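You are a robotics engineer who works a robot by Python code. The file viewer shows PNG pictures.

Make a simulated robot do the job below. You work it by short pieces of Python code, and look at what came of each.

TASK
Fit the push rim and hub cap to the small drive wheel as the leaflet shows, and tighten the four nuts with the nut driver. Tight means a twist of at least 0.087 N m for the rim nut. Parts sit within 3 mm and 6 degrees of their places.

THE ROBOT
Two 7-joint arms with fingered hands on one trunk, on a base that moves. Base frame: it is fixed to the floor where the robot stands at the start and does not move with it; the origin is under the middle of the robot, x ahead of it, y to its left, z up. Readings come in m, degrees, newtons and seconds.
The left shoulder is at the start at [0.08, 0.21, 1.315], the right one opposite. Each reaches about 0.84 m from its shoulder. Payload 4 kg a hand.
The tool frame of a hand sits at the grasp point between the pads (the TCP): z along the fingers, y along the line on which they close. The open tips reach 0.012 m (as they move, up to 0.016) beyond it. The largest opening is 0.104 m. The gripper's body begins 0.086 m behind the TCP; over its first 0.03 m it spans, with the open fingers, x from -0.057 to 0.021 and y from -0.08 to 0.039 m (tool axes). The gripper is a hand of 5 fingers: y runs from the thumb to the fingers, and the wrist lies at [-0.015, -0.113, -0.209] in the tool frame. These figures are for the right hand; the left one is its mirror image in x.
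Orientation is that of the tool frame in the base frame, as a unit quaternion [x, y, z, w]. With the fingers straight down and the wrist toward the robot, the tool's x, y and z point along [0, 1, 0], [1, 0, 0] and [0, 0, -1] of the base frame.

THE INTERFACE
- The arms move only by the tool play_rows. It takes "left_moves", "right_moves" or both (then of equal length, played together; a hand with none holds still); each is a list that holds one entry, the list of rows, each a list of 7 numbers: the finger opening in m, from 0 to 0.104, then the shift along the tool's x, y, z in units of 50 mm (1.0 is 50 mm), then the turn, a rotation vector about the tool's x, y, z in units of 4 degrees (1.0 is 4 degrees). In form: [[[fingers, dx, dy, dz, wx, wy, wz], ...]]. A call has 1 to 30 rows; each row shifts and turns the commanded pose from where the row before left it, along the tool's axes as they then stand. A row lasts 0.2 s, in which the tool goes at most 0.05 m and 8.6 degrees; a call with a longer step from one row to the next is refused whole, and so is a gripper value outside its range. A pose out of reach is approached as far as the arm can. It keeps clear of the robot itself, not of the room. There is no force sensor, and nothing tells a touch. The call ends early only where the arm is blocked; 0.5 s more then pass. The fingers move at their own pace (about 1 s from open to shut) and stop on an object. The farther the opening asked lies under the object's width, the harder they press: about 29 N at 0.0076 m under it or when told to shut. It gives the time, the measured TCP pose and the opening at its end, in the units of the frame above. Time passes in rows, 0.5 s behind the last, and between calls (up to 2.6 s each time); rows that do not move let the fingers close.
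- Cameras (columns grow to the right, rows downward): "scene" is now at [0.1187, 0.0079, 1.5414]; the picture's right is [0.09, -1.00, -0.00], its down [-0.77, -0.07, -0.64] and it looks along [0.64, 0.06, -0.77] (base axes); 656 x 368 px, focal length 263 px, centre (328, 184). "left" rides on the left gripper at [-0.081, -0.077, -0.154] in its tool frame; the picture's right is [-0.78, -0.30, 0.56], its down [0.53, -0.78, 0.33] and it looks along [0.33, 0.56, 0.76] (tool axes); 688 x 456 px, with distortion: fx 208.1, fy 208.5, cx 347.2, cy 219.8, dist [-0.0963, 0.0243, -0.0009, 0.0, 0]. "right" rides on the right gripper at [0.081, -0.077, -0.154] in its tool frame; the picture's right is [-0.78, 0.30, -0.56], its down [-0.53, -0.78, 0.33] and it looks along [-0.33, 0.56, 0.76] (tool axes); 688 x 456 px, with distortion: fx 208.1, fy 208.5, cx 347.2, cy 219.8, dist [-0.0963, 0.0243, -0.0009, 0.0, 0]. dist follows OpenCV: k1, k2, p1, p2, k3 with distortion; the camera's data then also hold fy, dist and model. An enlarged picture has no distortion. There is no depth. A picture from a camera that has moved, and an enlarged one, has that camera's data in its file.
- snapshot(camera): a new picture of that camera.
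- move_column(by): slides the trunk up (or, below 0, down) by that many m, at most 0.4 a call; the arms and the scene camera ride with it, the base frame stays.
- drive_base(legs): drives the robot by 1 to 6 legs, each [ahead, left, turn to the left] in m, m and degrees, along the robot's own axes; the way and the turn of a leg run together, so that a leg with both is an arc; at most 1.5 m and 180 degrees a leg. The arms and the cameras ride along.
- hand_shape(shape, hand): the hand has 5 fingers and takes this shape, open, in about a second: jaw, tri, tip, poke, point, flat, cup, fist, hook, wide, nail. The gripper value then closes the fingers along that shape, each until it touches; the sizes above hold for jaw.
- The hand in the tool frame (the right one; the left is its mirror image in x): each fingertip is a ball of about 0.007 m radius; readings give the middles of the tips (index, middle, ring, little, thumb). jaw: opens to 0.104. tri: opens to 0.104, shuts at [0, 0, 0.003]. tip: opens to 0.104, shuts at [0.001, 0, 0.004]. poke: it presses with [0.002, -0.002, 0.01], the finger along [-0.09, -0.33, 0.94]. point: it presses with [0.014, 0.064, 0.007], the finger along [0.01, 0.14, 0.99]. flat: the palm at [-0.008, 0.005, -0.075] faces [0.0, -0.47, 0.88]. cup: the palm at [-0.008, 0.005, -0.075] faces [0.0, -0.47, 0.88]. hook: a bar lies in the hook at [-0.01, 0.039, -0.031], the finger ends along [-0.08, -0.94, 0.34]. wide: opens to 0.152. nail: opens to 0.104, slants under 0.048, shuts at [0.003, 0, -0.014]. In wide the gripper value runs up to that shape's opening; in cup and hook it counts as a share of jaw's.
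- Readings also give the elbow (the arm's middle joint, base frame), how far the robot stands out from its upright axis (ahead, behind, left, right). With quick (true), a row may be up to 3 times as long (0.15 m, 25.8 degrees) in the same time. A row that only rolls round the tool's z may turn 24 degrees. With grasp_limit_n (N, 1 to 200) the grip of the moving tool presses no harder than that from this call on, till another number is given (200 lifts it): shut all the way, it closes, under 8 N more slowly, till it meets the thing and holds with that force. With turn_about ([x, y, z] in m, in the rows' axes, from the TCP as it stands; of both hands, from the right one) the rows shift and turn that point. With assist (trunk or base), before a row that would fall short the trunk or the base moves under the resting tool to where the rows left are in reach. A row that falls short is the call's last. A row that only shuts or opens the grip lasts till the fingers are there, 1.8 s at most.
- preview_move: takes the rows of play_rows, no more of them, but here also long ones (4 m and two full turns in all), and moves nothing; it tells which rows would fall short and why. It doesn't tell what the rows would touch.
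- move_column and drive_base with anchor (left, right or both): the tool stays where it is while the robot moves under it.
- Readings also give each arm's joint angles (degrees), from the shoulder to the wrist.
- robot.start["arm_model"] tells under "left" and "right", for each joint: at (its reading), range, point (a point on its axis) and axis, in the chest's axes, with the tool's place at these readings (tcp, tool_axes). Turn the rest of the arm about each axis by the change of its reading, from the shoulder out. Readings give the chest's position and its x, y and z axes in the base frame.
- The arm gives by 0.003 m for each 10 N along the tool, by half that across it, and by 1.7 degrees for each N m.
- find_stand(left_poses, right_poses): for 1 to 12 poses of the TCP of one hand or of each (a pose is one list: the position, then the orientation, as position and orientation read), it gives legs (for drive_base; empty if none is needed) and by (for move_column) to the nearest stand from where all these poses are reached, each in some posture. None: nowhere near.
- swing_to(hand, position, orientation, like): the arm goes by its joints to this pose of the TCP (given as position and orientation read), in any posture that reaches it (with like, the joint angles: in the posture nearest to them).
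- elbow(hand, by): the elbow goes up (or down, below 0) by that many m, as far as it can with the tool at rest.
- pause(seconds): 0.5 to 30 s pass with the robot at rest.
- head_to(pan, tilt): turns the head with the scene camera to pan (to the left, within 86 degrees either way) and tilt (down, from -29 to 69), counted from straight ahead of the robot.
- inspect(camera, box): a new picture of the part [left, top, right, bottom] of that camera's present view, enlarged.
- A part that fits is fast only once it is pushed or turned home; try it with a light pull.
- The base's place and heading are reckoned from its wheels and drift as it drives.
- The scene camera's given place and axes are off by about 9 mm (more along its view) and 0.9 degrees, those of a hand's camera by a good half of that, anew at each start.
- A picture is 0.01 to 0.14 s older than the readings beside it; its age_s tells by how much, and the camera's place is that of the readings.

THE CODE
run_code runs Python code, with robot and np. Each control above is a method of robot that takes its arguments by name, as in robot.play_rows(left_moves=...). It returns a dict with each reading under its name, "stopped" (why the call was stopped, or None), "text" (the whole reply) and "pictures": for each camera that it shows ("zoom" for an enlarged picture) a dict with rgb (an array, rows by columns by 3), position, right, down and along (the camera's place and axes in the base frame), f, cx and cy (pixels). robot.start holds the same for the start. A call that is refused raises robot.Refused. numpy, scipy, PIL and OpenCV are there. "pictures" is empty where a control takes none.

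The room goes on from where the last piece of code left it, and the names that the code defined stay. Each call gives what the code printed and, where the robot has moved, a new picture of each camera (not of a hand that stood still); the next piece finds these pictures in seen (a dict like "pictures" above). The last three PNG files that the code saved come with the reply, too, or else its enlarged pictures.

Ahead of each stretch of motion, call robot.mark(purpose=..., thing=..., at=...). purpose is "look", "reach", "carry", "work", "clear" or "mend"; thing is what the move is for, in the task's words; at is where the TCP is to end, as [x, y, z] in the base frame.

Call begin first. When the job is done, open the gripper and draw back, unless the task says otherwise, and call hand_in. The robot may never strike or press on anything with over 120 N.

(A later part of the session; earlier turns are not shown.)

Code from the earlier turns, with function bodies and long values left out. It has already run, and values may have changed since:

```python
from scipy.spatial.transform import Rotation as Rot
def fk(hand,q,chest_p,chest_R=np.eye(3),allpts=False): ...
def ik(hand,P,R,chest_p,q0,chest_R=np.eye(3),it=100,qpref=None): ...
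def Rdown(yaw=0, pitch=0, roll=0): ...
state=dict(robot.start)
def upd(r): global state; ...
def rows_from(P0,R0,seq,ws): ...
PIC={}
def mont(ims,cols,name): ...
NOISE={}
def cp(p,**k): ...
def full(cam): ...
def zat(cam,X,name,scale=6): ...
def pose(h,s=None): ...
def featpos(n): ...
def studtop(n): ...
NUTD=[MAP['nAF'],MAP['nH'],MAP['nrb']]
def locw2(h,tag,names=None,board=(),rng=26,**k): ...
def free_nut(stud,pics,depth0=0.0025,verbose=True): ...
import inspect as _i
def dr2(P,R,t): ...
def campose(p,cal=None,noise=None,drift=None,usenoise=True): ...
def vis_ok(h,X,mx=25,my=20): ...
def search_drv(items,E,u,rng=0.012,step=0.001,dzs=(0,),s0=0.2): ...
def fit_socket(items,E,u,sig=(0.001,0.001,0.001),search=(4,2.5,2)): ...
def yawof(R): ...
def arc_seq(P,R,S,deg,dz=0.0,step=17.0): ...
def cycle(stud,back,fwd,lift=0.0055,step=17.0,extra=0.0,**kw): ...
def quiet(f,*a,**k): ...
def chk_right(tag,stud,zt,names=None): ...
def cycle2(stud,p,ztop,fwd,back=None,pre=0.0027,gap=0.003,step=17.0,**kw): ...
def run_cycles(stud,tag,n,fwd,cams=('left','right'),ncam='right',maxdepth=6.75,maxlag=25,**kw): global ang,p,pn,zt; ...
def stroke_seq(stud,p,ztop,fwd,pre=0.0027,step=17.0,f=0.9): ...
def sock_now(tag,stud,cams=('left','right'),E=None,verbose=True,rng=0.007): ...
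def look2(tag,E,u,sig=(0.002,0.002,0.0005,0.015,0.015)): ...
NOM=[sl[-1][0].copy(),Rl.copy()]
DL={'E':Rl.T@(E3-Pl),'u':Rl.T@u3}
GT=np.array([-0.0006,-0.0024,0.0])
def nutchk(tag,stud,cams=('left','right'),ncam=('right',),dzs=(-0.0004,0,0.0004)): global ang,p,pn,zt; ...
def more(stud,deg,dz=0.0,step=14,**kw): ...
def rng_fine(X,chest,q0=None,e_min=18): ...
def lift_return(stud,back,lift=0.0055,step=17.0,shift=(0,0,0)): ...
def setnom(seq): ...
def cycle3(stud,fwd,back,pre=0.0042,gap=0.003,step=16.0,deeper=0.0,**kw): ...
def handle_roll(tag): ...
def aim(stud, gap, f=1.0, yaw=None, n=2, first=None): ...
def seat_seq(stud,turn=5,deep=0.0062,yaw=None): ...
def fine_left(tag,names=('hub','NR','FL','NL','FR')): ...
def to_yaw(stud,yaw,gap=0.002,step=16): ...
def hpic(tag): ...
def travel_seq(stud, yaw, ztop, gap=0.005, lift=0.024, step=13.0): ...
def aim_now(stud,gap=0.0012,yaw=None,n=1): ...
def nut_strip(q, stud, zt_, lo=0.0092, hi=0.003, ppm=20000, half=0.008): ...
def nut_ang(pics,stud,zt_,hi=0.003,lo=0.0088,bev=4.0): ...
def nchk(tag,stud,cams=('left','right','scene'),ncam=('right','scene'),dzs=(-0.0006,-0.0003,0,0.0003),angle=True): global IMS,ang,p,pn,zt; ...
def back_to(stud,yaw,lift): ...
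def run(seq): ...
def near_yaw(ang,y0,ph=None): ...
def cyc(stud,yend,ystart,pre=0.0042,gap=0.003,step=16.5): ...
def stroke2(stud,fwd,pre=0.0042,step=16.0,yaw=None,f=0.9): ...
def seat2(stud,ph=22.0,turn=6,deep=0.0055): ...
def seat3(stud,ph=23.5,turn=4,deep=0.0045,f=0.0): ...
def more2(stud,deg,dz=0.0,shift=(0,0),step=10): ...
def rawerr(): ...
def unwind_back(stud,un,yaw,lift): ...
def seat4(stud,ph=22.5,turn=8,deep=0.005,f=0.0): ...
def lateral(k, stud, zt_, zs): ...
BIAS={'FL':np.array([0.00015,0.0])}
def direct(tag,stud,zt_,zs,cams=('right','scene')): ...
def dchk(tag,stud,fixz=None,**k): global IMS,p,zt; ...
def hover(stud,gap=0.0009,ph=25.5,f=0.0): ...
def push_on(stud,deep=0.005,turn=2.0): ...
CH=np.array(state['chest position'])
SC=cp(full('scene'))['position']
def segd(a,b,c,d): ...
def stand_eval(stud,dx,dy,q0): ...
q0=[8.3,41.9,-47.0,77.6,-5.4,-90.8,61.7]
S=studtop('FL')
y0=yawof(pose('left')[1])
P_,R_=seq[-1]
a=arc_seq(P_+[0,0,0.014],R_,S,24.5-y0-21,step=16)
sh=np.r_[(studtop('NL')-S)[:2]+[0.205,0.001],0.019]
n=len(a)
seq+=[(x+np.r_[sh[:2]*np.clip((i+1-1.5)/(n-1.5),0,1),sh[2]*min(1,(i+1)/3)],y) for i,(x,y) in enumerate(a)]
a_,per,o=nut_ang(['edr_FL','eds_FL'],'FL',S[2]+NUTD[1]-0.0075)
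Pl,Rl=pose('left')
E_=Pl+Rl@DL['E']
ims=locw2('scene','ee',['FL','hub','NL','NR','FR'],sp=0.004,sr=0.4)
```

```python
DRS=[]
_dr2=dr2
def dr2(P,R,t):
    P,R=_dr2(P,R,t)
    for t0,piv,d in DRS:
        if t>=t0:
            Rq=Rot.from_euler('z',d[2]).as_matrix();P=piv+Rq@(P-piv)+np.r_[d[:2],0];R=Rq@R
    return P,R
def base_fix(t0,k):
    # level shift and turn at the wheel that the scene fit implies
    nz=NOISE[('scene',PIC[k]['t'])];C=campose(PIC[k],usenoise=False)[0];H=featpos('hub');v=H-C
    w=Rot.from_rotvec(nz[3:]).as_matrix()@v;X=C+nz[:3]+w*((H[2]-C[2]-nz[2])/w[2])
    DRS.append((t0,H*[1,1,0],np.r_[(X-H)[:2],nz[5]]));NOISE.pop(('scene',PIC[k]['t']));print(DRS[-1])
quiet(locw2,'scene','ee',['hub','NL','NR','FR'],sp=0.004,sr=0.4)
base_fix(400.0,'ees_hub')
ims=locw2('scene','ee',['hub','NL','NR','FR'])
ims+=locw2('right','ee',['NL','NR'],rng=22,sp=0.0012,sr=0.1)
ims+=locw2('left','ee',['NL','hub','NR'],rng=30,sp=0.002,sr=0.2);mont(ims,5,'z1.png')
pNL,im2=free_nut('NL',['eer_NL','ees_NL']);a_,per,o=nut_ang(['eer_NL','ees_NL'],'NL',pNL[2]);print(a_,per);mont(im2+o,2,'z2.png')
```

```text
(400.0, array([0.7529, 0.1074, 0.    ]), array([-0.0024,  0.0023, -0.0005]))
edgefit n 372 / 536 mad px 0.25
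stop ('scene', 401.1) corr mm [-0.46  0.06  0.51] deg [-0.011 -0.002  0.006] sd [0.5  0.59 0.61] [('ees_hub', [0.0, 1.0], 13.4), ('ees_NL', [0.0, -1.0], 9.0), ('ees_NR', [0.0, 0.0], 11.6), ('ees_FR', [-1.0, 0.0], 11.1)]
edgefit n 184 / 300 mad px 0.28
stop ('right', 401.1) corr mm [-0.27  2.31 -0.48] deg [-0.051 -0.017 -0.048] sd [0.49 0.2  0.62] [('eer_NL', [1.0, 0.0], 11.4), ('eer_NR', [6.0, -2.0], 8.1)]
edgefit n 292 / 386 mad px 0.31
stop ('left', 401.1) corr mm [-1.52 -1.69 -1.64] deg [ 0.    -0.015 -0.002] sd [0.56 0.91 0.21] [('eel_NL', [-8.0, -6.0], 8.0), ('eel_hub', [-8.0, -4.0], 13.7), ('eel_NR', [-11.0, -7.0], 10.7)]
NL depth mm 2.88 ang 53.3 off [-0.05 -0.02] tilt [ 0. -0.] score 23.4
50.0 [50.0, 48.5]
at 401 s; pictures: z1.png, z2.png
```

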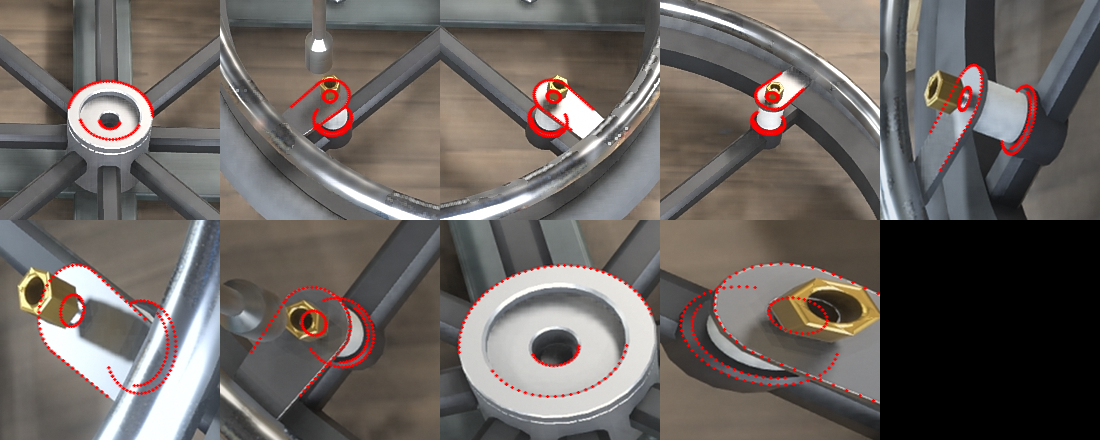

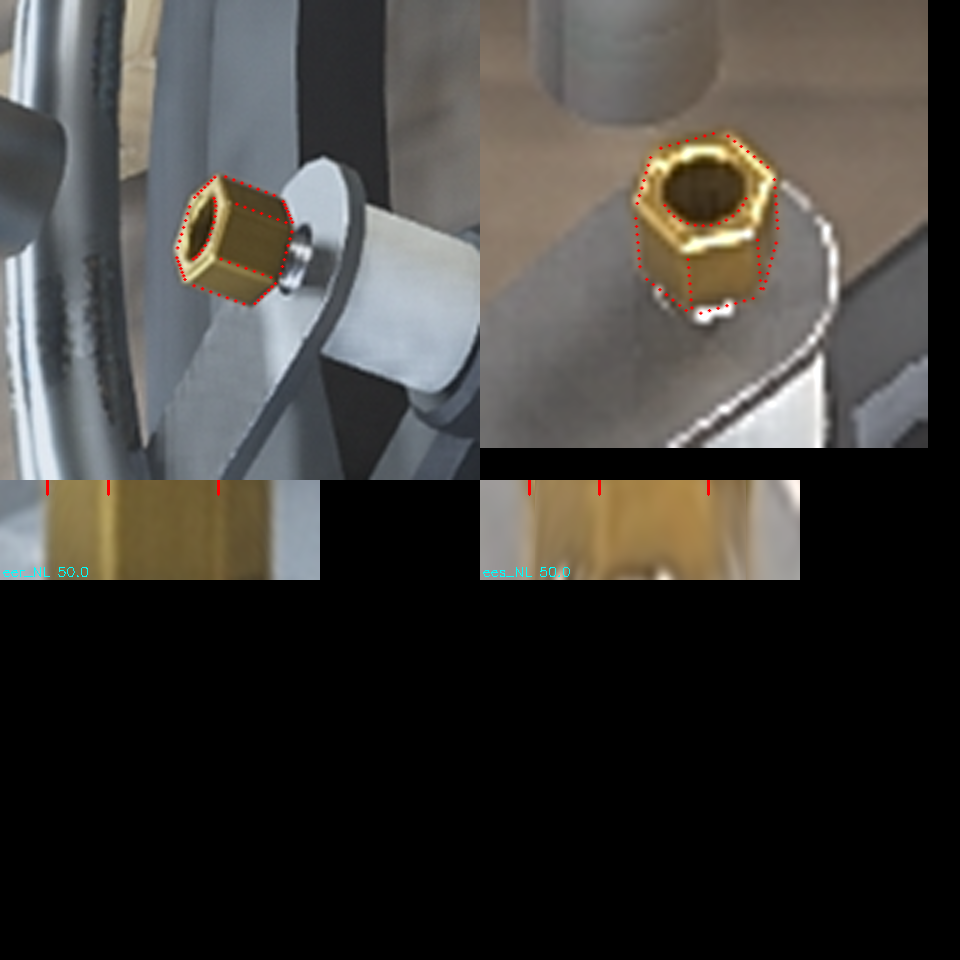

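```python
LN={'NL':{'right':['NL','NR'],'left':['NL','hub'],'scene':['NL','hub']}}
def sock_now(tag,stud,cams=('left','right'),E=None,verbose=True,rng=0.007):
    v=GT-DL['E'];DL['u']=v/np.linalg.norm(v);its=[]
    for c in cams:
        names=[n for n in LN[stud][c] if n==stud or vis_ok(c,featpos(n),45,25)]
        if c=='left':quiet(locw2,c,tag,names,rng=30,sp=0.002,sr=0.2)
        elif c=='right':quiet(locw2,c,tag,names,rng=14,sp=0.0012,sr=0.1)
        else:quiet(locw2,c,tag,names)
        its.append((f'{tag}{c[0]}_{stud}','sbch'))
    Pl,Rl=pose('left');E=Pl+Rl@DL['E'] if E is None else E;u=Rl@DL['u']
    Es,us=quiet(search_drv,its,E,u,rng,0.001)
    p,sd,ims=quiet(fit_socket,its,Es,us,sig=(0.001,0.001,0.001),search=(3,2,2))
    if verbose:print('socket',((p-studtop(stud))*1000).round(2),'pred',((E-studtop(stud))*1000).round(1),'sd',(sd*1000).round(2))
    return p,ims
S=studtop('NL');zt=pNL[2];ang=50.0
p,ims=sock_now('ee','NL',('left','right','scene'));mont(ims,3,'z1.png')
Pl,Rl=pose('left');DL['E']=Rl.T@(p-Pl);print((DL['E']*1000).round(1),yawof(Rl))
NOM[0],NOM[1]=Pl.copy(),Rl.copy()
Pn,R2=aim('NL',0.002,f=1.0,yaw=near_yaw(ang,24,25.5))
seq=[(Pn+[0,0,0.012],R2),(Pn+[0,0,0.003],R2),(Pn,R2)]
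test=seq+arc_seq(Pn,R2,S,-155,step=16);test+=arc_seq(test[-1][0],test[-1][1],S,186,step=16)
r=robot.preview_move(left_moves=[rows_from(NOM[0],NOM[1],test,[0]*len(test))]);print(r['text'][:400])
```

```text
socket [-0.8   4.22 28.79] pred [-0.3  2.2 30.1] sd [0.08 0.17 0.21]
[ -2.   -7.1 193.8] 23.529642830195517
every row is in reach
left fingertips at the last pose, as now bent (base frame): [[0.652, 0.224, 1.128], [0.636, 0.231, 1.13], [0.612, 0.225, 1.198], [0.601, 0.23, 1.203], [0.623, 0.197, 1.13]]
at 401 s; pictures: scene, z1.png
```

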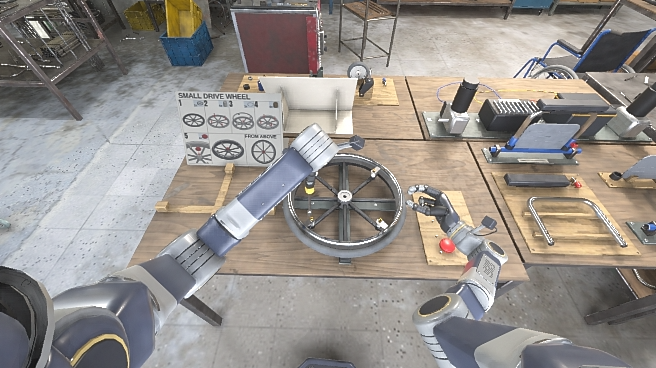

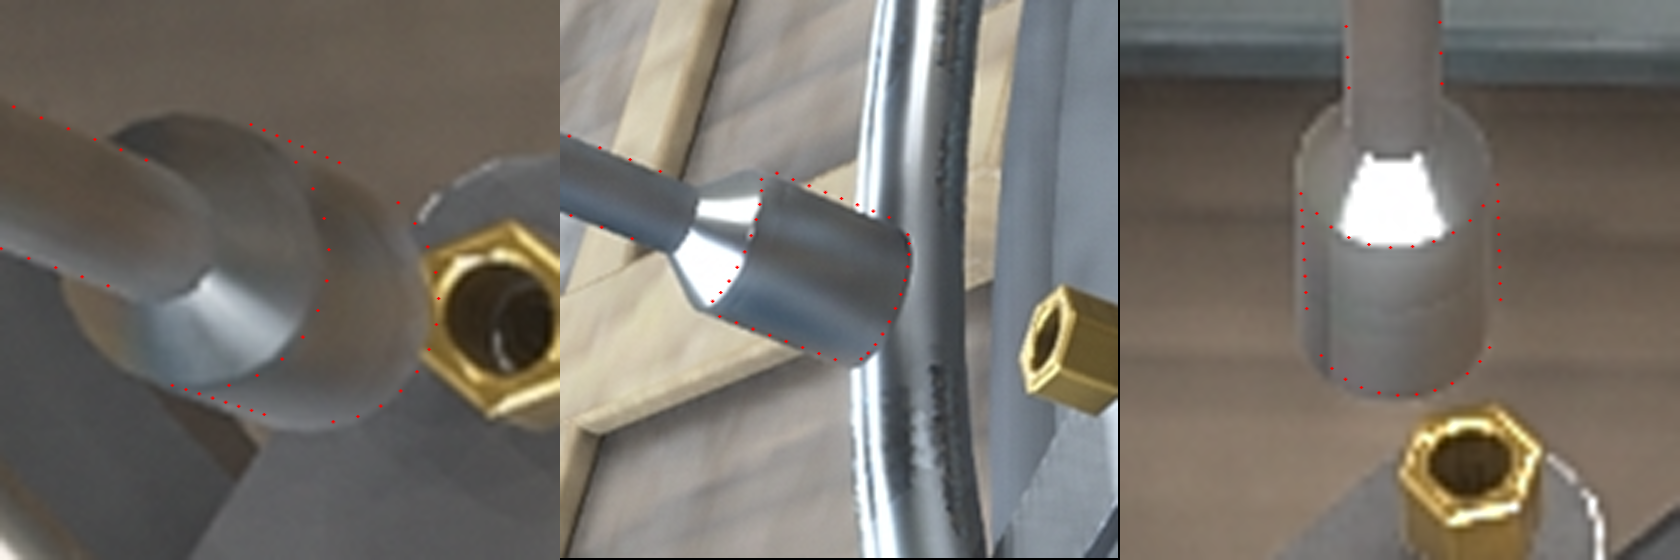

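```python
robot.mark(purpose='work',thing='rim nut (near left) with the nut driver',at=[0.632,0.215,1.13])
run(seq);BIAS['NL']=np.array([0.0001,0.0])
dchk('ef','NL',ncam=('right','scene'),dzs=(-0.0003,0,0.0003));mont([IMS[1],IMS[2],IMS[-2],IMS[-1],IMS[3],IMS[4]],2,'z1.png')
```

```text
ef yaw 24.6 depth 3.08 ang 50.0 [50.0, 34.5] turned 0.0 phase 25.4 socket [ 0.5 -0.4  8.9] cover -1.7 hand-nom [ 1.8 -0.2 -0.7] DL [ -1.8  -7.7 194. ] t 402.2
  direct [0.72 1.07] [(0.4, -0.15, 5.4), (-0.9, -0.1, 5.9)]
at 402 s; pictures: scene, left, z1.png
```

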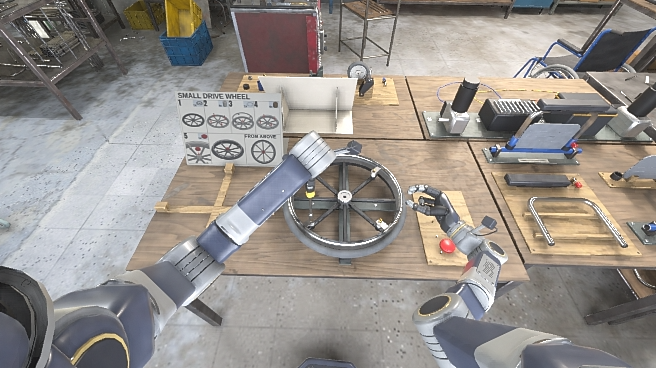

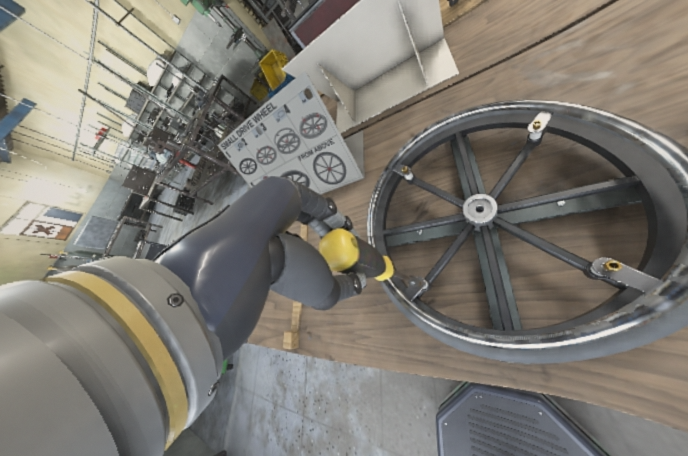

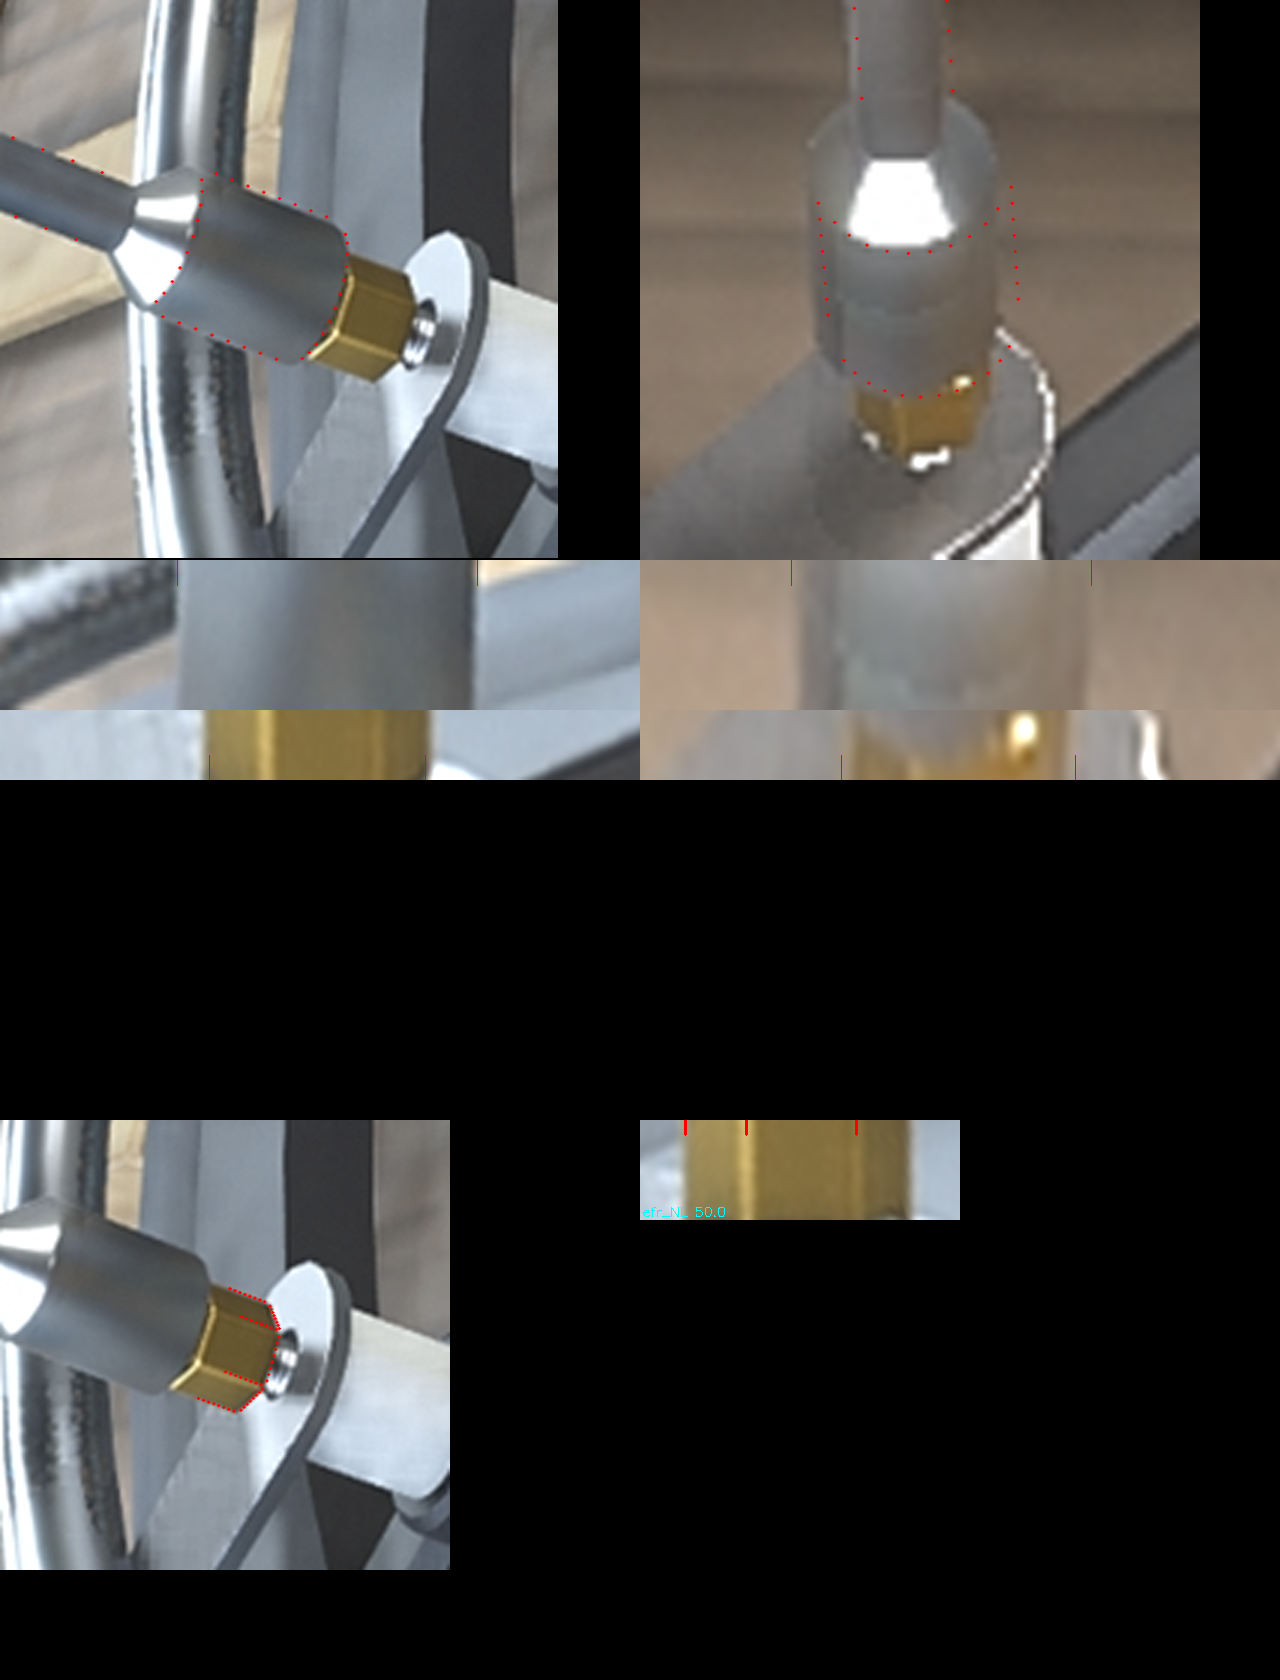

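```python
def dchk(tag,stud,fixz=None,**k):
    global p,zt,IMS
    nchk(tag,stud,**k)
    if fixz:zt=studtop(stud)[2]+NUTD[1]-fixz
    o,txt,ims=direct(tag,stud,zt,p[2]);IMS=IMS+ims
    if np.abs(o).max()<0.0047:
        v=p-cp(f'{tag}r_{stud}')['position'];hn=np.linalg.norm(v[:2]);d=studtop(stud)[:2]+o-p[:2]
        p=np.r_[p[:2]+d,p[2]+(d@v[:2])/hn*v[2]/hn];Pl,Rl=pose('left');DL['E']=Rl.T@(p-Pl)
    print('   direct',(o*1000).round(2),'gap',round((p[2]-zt)*1000,1),'DL',(DL['E']*1000).round(1),txt)
def show():mont([IMS[1],IMS[2],np.concatenate([IMS[-2],IMS[-1]]),IMS[3],IMS[4]],3,'z1.png')
p[2]=S[2]+0.0083
run(stroke2('NL',24.5+128,pre=0.0042,step=16,yaw=24.5,f=0.0))
dchk('eg','NL',ncam=('right',),dzs=(-0.0008,-0.0004,0));show();print(state['left_joint angles'],state['left_fingertips'])
```

```text
eg yaw -128.1 depth 3.56 ang 20.0 [20.0] turned 30.0 phase 28.1 socket [-1.1  0.3  3.6] cover 3.1 hand-nom [ 1.   4.2 -0.3] DL [  0.2  -1.3 194.5] t 406.0
   direct [0.05 0.18] gap -3.2 DL [  1.2  -1.9 194.6] [(-0.0, -0.1, 4.9), (-0.15, 3.2, 3.9)]
[6.8, 69.8, -53.3, 23.7, 83.9, -101.4, -114.4] [[-0.0091, 0.016, 0.0036], [0.0081, 0.0124, 0.0046], [0.0249, -0.0047, -0.0648], [0.0374, -0.0061, -0.0703], [0.0004, -0.0234, 0.0024]]
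at 406 s; pictures: scene, left, z1.png
```

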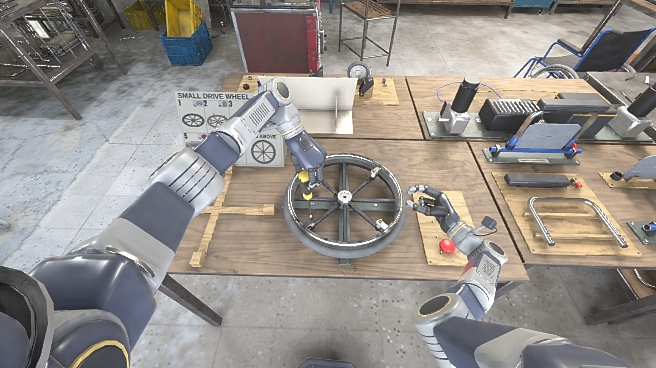

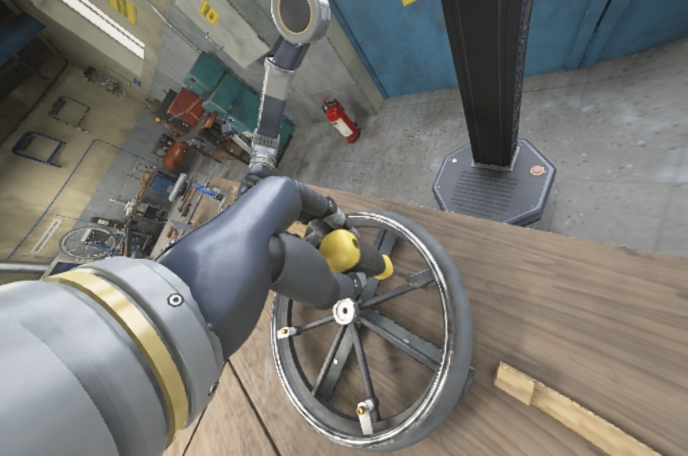

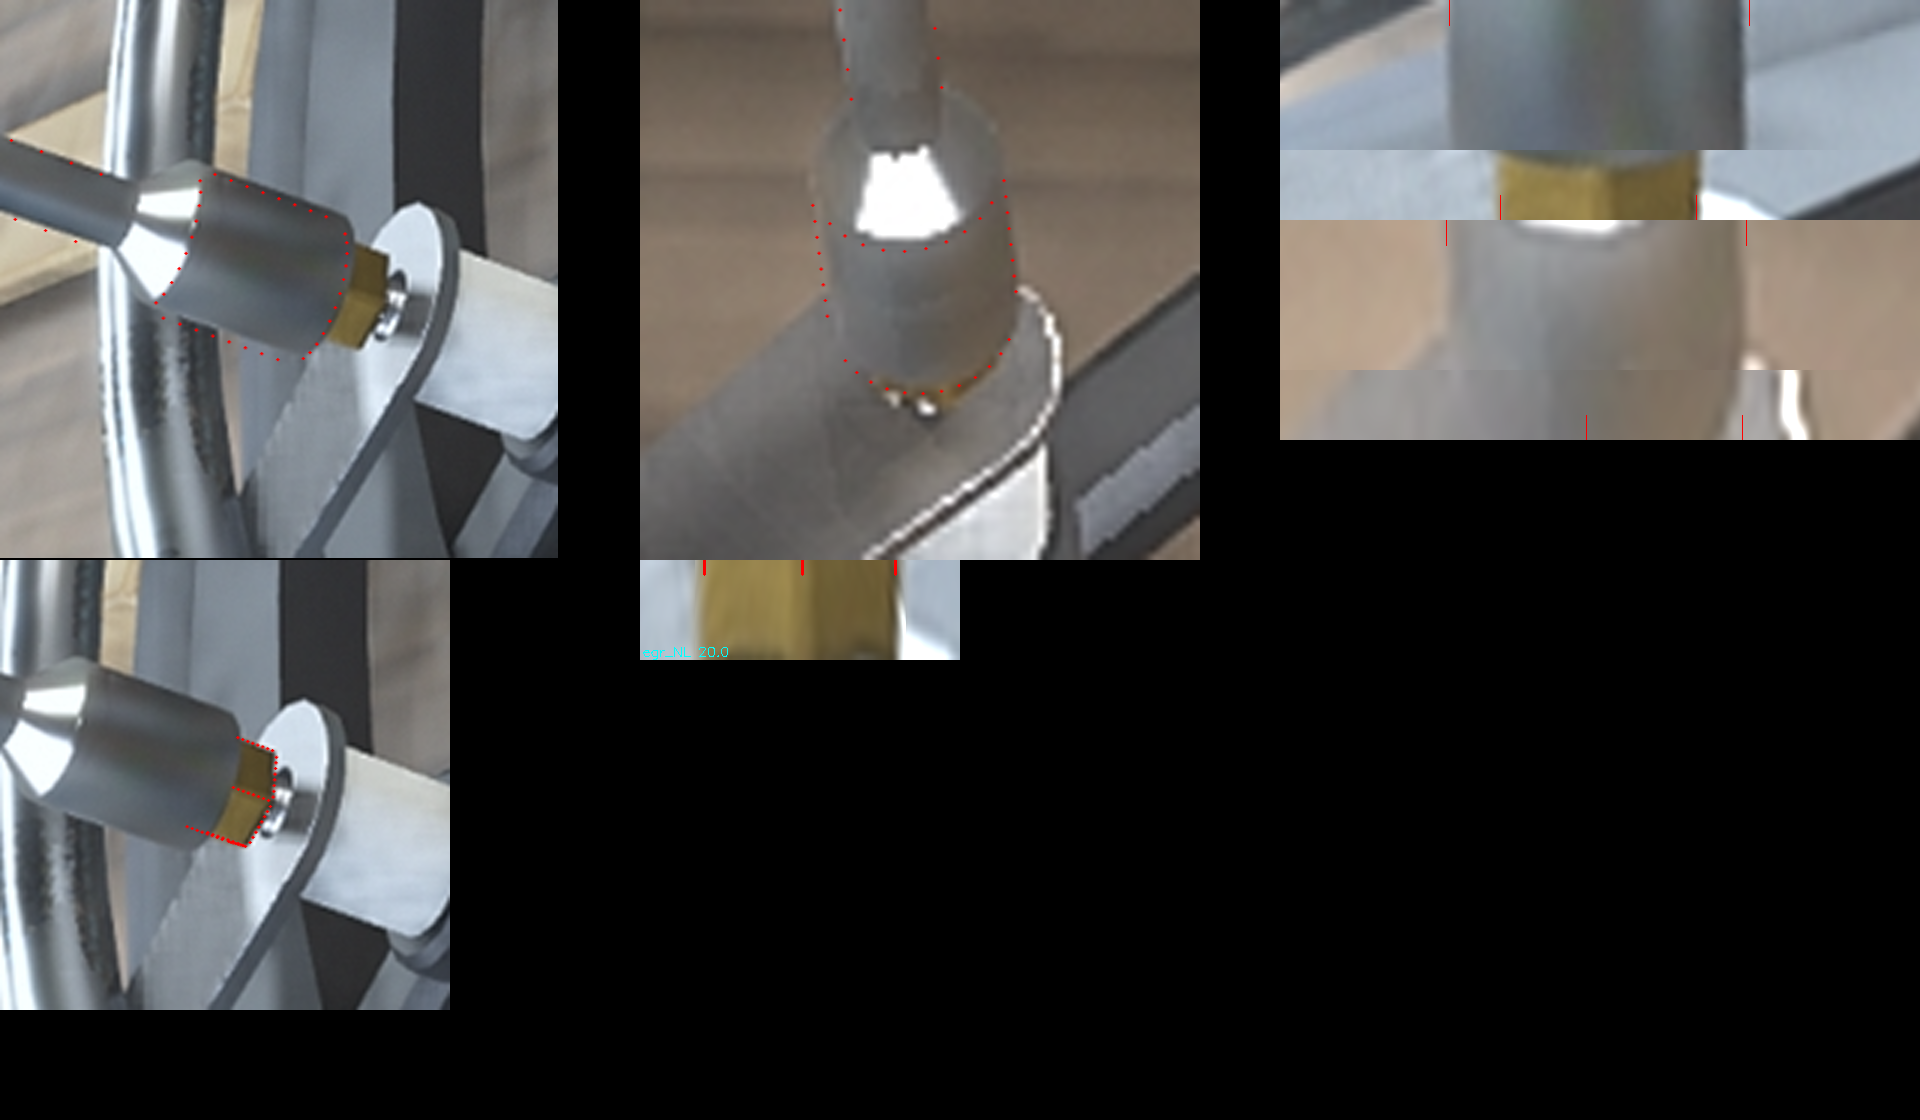

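```python
back_to('NL',54.5,0.0034+0.003)
dchk('eh','NL',ncam=('right',),dzs=(-0.0003,0,0.0003));show();print(state['left_joint angles'],state['left_fingertips'])
def cyc2(stud,yend,ystart,shift=(0,0),pre=0.0042,gap=0.0028,step=16.5,f=0.6,ret=True):
    y=near_yaw(ang,yawof(pose('left')[1]),25.5);seq=stroke2(stud,y-yend,pre,step,yaw=y,f=f);st=(NOM[0].copy(),NOM[1].copy())
    n=int(np.ceil((y-yend)/step))+1;sh=np.r_[shift,0.0];fr=np.array([abs(((y-yawof(b))+90)%360-90) for a,b in seq[-n:]]);fr=fr/fr[-1]
    P0,R0=seq[-1];seq=seq[:-n]+[(a+sh*s,b) for (a,b),s in zip(seq[-n:],fr)]
    if ret:
        NOM[0],NOM[1]=P0.copy(),R0.copy();rt=lift_return(stud,ystart-yend,pre+gap,17.5);NOM[0],NOM[1]=st
        fr=np.array([abs((yawof(b)-yawof(R0)+90)%360-90) for a,b in rt]);seq+=[(a+sh*(1-s/fr[-1]),b) for (a,b),s in zip(rt,fr)]
    return run(seq)
```

```text
eh yaw 54.3 depth 3.55 ang 19.0 [19.0] turned 1.0 phase 24.7 socket [ 7.2 -2.   9.1] cover -2.4 hand-nom [ 2.6  0.  -0.9] DL [ -6.4  -5.7 194.6] t 409.2
   direct [-5.43 -3.57] gap 2.4 DL [ -6.4  -5.7 194.6] [(-4.45, -0.1, 4.9), (2.5, 0.13, 5.1)]
[-0.3, 47.2, -47.2, 71.2, -6.4, -108.1, 88.5] [[-0.0097, 0.0159, 0.0039], [0.0088, 0.0116, 0.0037], [0.0249, -0.0047, -0.0648], [0.0374, -0.0061, -0.0703], [0.0004, -0.0234, 0.0024]]
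at 409 s; pictures: scene, left, z1.png
```

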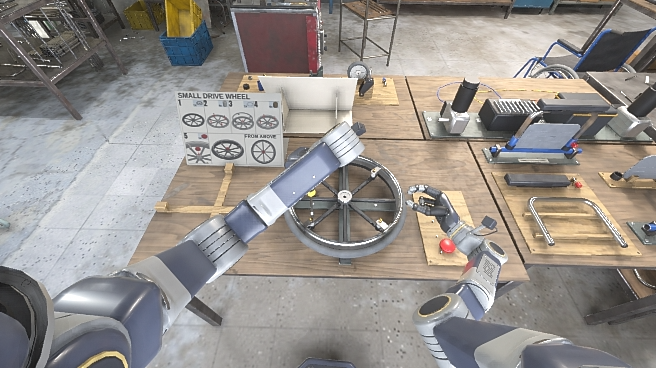

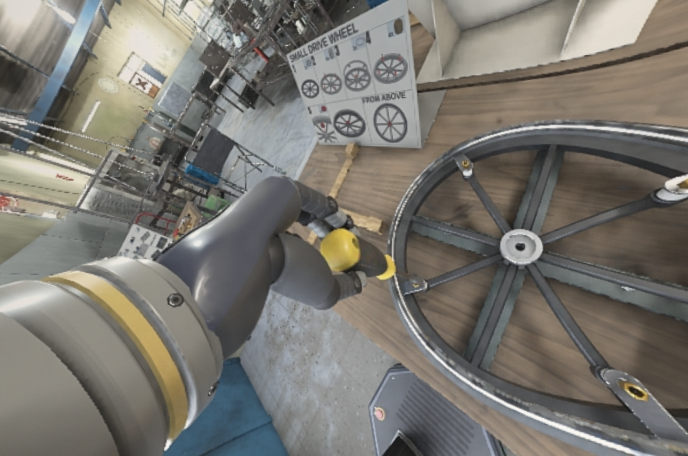

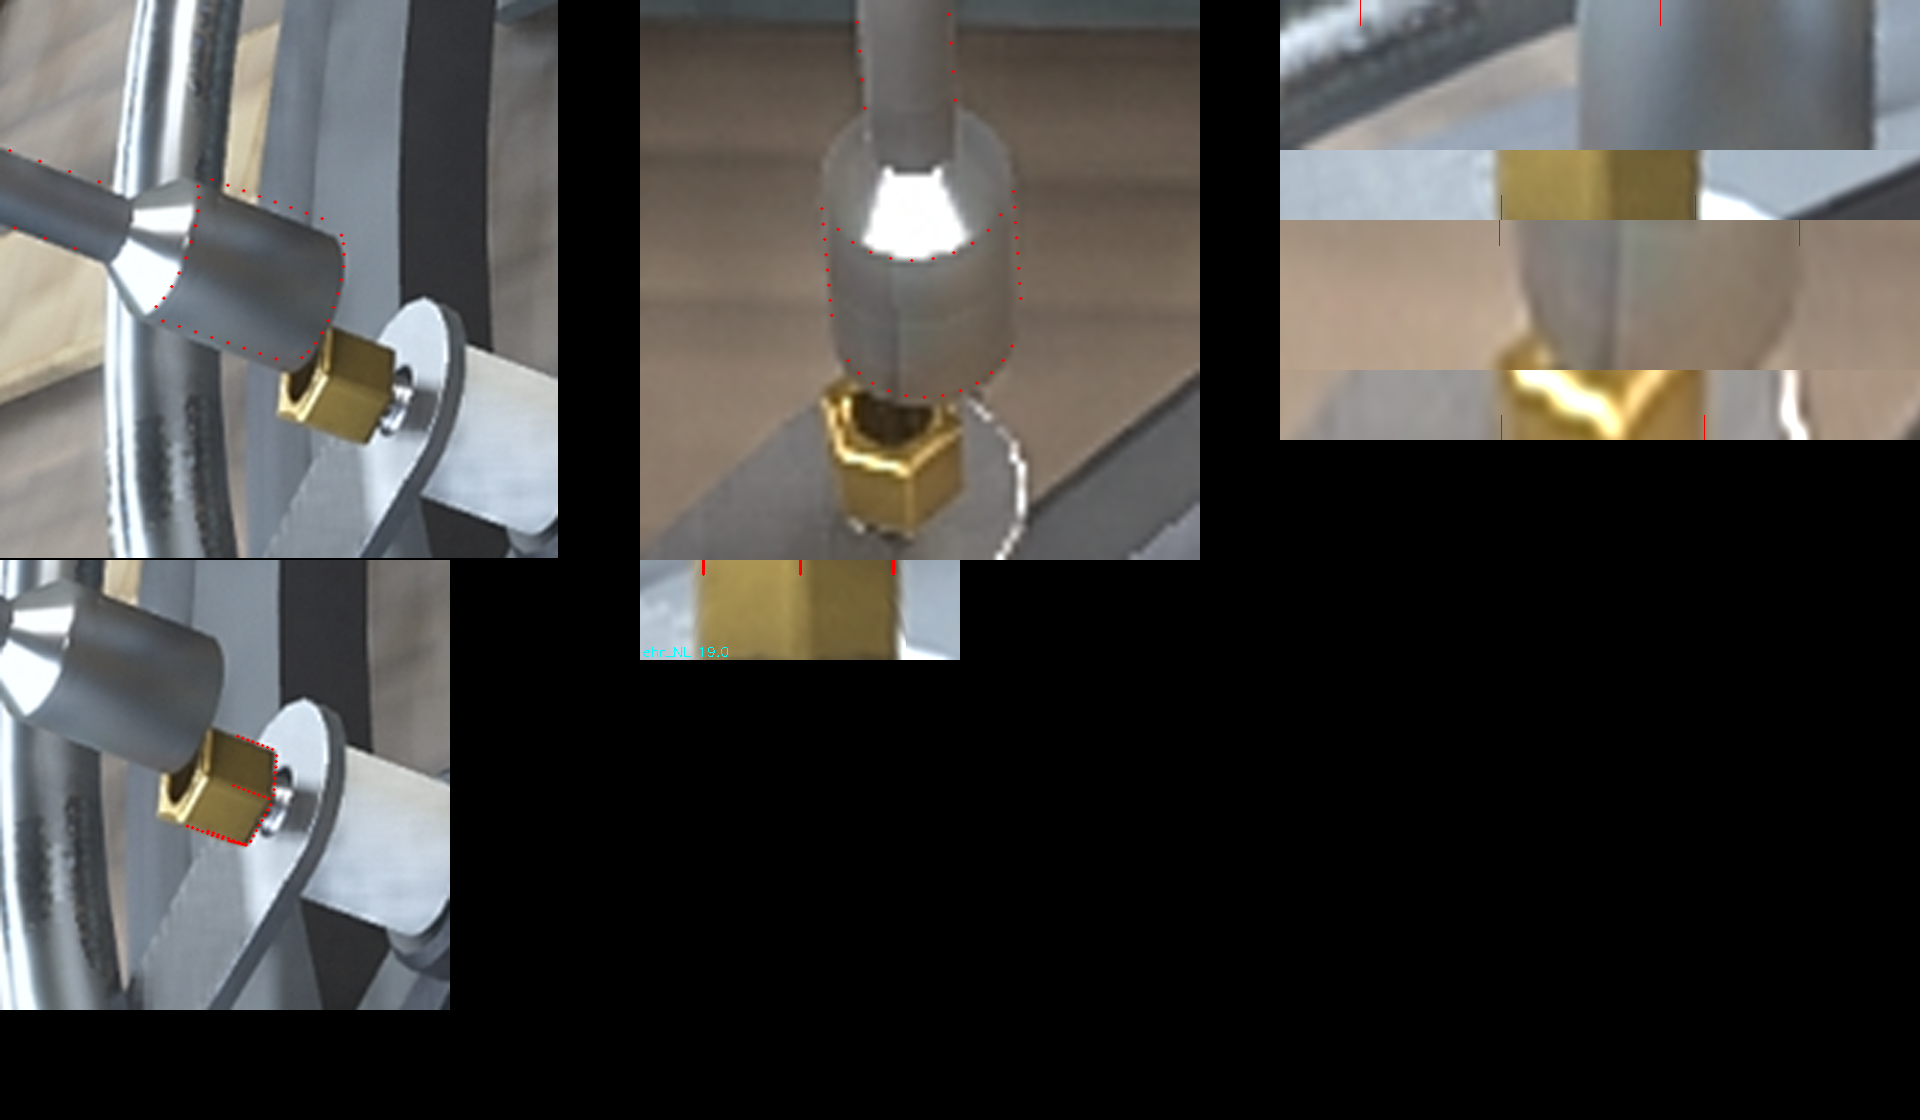

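```python
src=_i.getsource(lateral).replace("def lateral(k,stud,zt_,zs):","def lateral(k,stud,zt_,zs,g0=None):").replace("def prof(z0,z1):","def prof(z0,z1,dn=0.0):").replace("X=np.r_[S[:2],0]+xs","X=np.r_[S[:2],0]+dn*np.array([np.cos(f),np.sin(f),0])+xs").replace("a=prof(zs+0.0012,zs+0.0105)","g0=np.zeros(2) if g0 is None else g0;a=prof(zs+0.0012,zs+0.0105,g0@[np.cos(f),np.sin(f)])").replace("cs=np.arange(-0.005,0.005,2.5e-5)","cs=g0@t[:2]+np.arange(-0.0028,0.0028,2.5e-5)")
exec(src)
def direct(tag,stud,zt_,zs,cams=('right','scene')):
    T=[];d=[];ims=[];txt=[];g0=(p-studtop(stud))[:2]
    for c in cams:
        t,cs,cn,w,im=lateral(f'{tag}{c[0]}_{stud}',stud,zt_,zs,g0);ok=0.0046<w<0.0060 and abs(cn)<0.0006 and c=='right'
        T.append(t[:2]);d.append(cs-(cn if ok else 0));ims.append(im);txt.append((round(float(cs)*1000,2),round(float(cn)*1000,2),round(float(w)*1000,1)))
    return np.linalg.lstsq(np.array(T),np.array(d),rcond=None)[0]-BIAS.get(stud,0),txt,ims
def dchk(tag,stud,fixz=None,**k):
    global p,zt,IMS
    nchk(tag,stud,**k)
    if fixz:zt=studtop(stud)[2]+NUTD[1]-fixz
    o,txt,ims=direct(tag,stud,zt,p[2]);IMS=IMS+ims;d=studtop(stud)[:2]+o-p[:2]
    if np.abs(d).max()<0.0025:
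        v=p-cp(f'{tag}r_{stud}')['position'];hn=np.linalg.norm(v[:2])
        p=np.r_[p[:2]+d,p[2]+(d@v[:2])/hn*v[2]/hn];Pl,Rl=pose('left');DL['E']=Rl.T@(p-Pl)
    else:print('   direct gauge not used')
    print('   direct',(o*1000).round(2),'gap',round((p[2]-zt)*1000,1),'DL',(DL['E']*1000).round(1),txt)
dchk('eh','NL',ncam=('right',),dzs=(0,))
hover('NL',gap=0.0012,f=0.8)
dchk('ei','NL',ncam=('right',),dzs=(0,));show()
```

```text
eh yaw 54.3 depth 3.7 ang 20.0 [20.0] turned 59.0 phase 25.7 socket [ 6.5 -2.1  9.2] cover -2.6 hand-nom [ 2.7  0.  -0.9] DL [ -5.8  -6.3 194.5] t 409.2
   direct [ 6.15 -1.75] gap 2.5 DL [ -5.3  -6.1 194.7] [(6.44, -0.05, 4.9), (2.9, 0.13, 5.1)]
ei yaw 54.5 depth 3.66 ang 19.0 [19.0] turned 1.0 phase 24.5 socket [ 1.4 -1.4  7.9] cover -1.2 hand-nom [ 2.9 -0.3 -0.8] DL [ -7.   -5.9 195.1] t 409.8
   direct [ 0.68 -1.28] gap 1.2 DL [ -6.3  -6.1 195.1] [(1.01, -0.05, 4.9), (1.41, 0.18, 5.7)]
at 410 s; pictures: scene, z1.png
```

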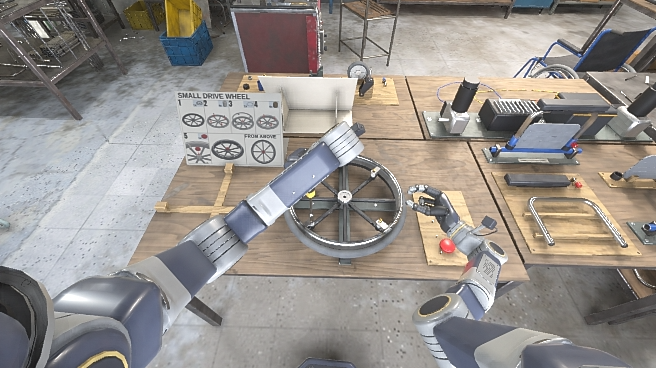

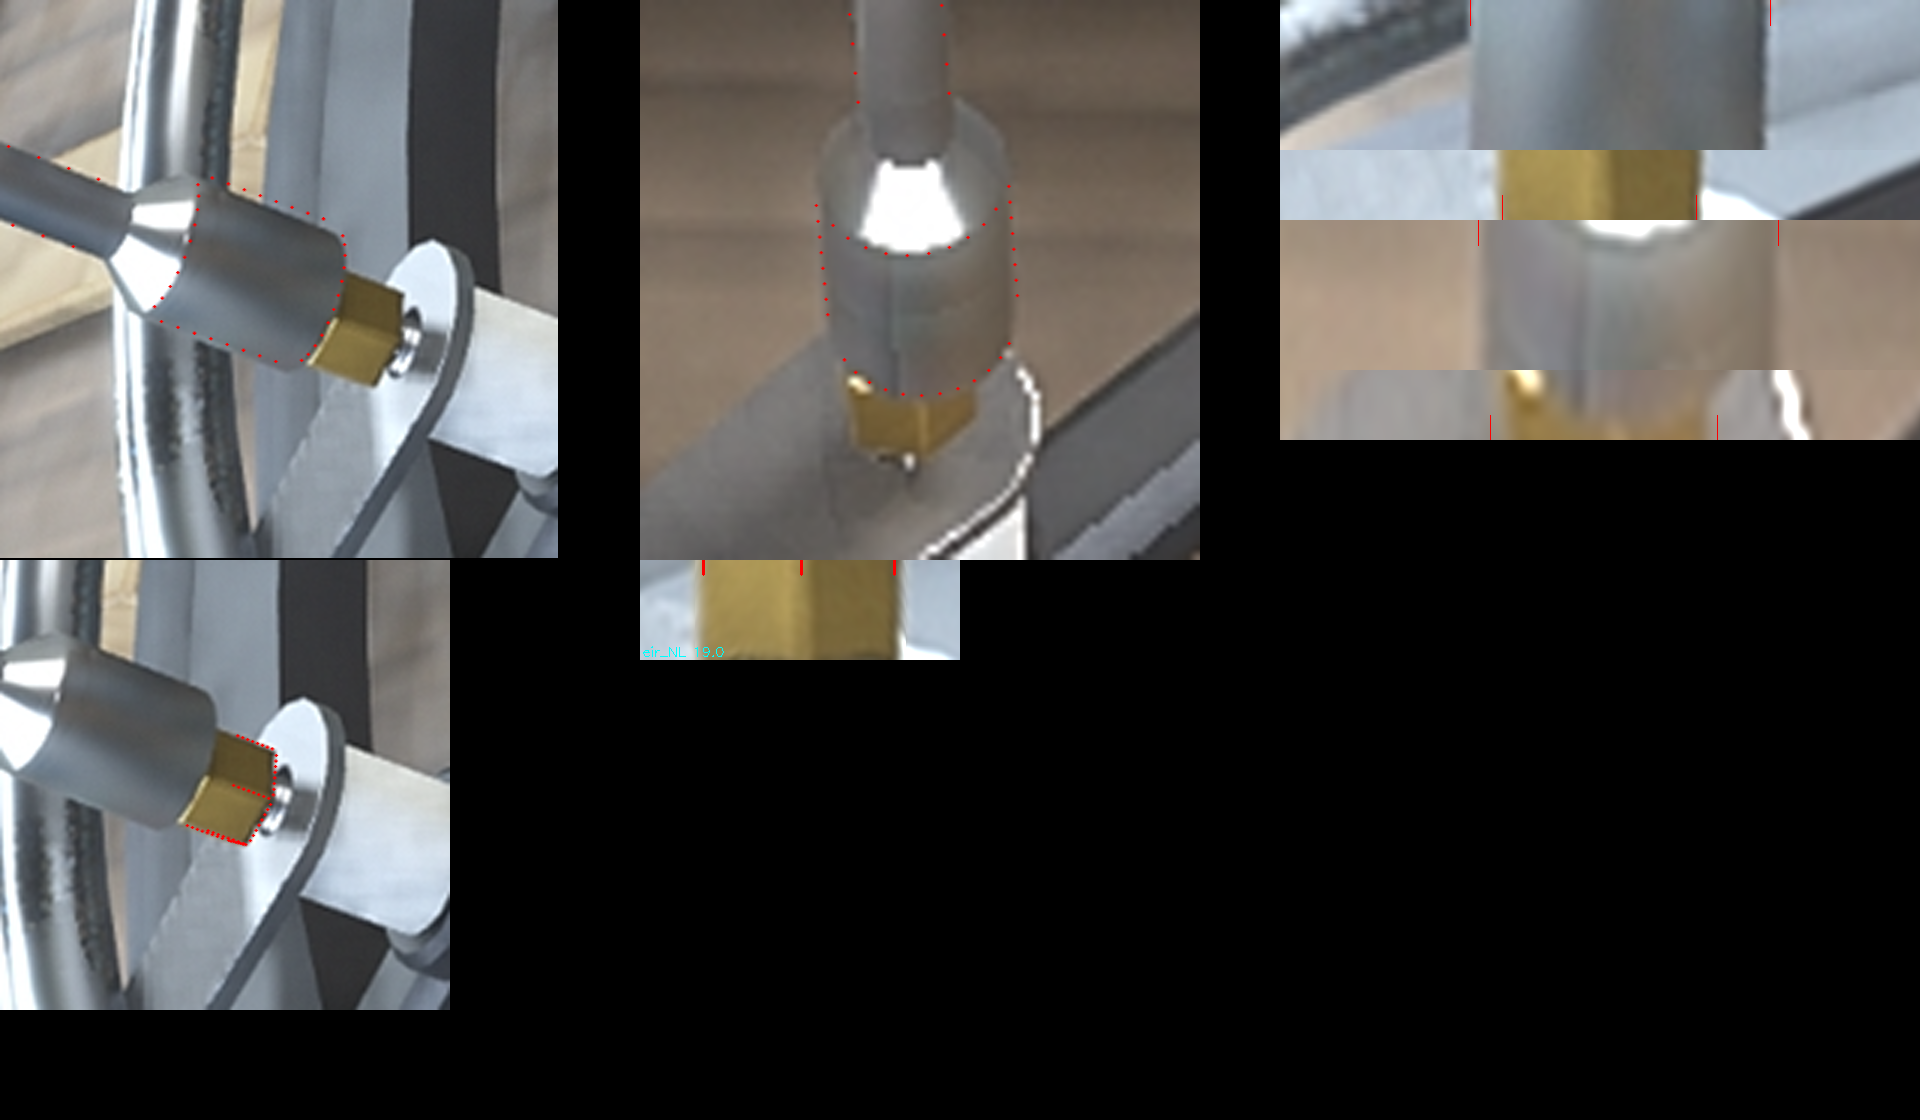

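```python
SHF=(-0.0023,-0.004)
def loop(tag,stud,n,yend,ystart,shift):
    for i in range(n):
        if np.linalg.norm((p-studtop(stud))[:2])>0.0035:
            hover(stud,gap=0.0014,f=0.7);dchk(f'{tag}{i}h',stud,ncam=('right',),dzs=(0,))
            if np.linalg.norm((p-studtop(stud))[:2])>0.0035:print('check aim');break
        r=cyc2(stud,yend,ystart,shift,f=0.5 if np.linalg.norm((p-studtop(stud))[:2])>0.002 else 0.25)
        if r.get('stopped'):break
        d0=zt;dchk(f'{tag}{i}',stud,ncam=('right',),dzs=(-0.0007,-0.0005,-0.0003))
        if d0-zt<0.0002 or np.linalg.norm((p-studtop(stud))[:2])>0.008:print('check');break
    show();print(state['left_fingertips'],state['left_width'],state['left_joint angles'])
loop('ej','NL',2,-128,54.5,SHF)
```

```text
ej0 yaw 54.6 depth 4.05 ang 20.0 [20.0] turned 59.0 phase 25.4 socket [ 0.1 -0.2  8.6] cover -2.3 hand-nom [ 3.5 -1.  -1.1] DL [ -5.6  -6.3 195.6] t 416.5
   direct [-0.01  0.43] gap 2.0 DL [ -5.2  -5.8 195.9] [(-0.06, -0.05, 4.9), (-0.4, 0.18, 5.6)]
ej1 yaw 54.5 depth 4.75 ang 18.5 [18.5] turned 1.5 phase 24.0 socket [0.1 0.6 8.9] cover -3.4 hand-nom [ 4.   0.5 -0.3] DL [ -5.7  -6.6 196.6] t 423.2
   direct [-0.17  0.95] gap 3.2 DL [ -5.2  -6.5 196.8] [(-0.36, -0.07, 4.8), (-0.94, 0.25, 5.1)]
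[[-0.0097, 0.0159, 0.0039], [0.008, 0.0126, 0.0057], [0.0249, -0.0047, -0.0648], [0.0374, -0.0061, -0.0703], [-0.0013, -0.0224, 0.0031]] 0.0165 [1.7, 49.0, -51.0, 71.2, -2.3, -109.2, 89.8]
at 423 s; pictures: scene, z1.png
```

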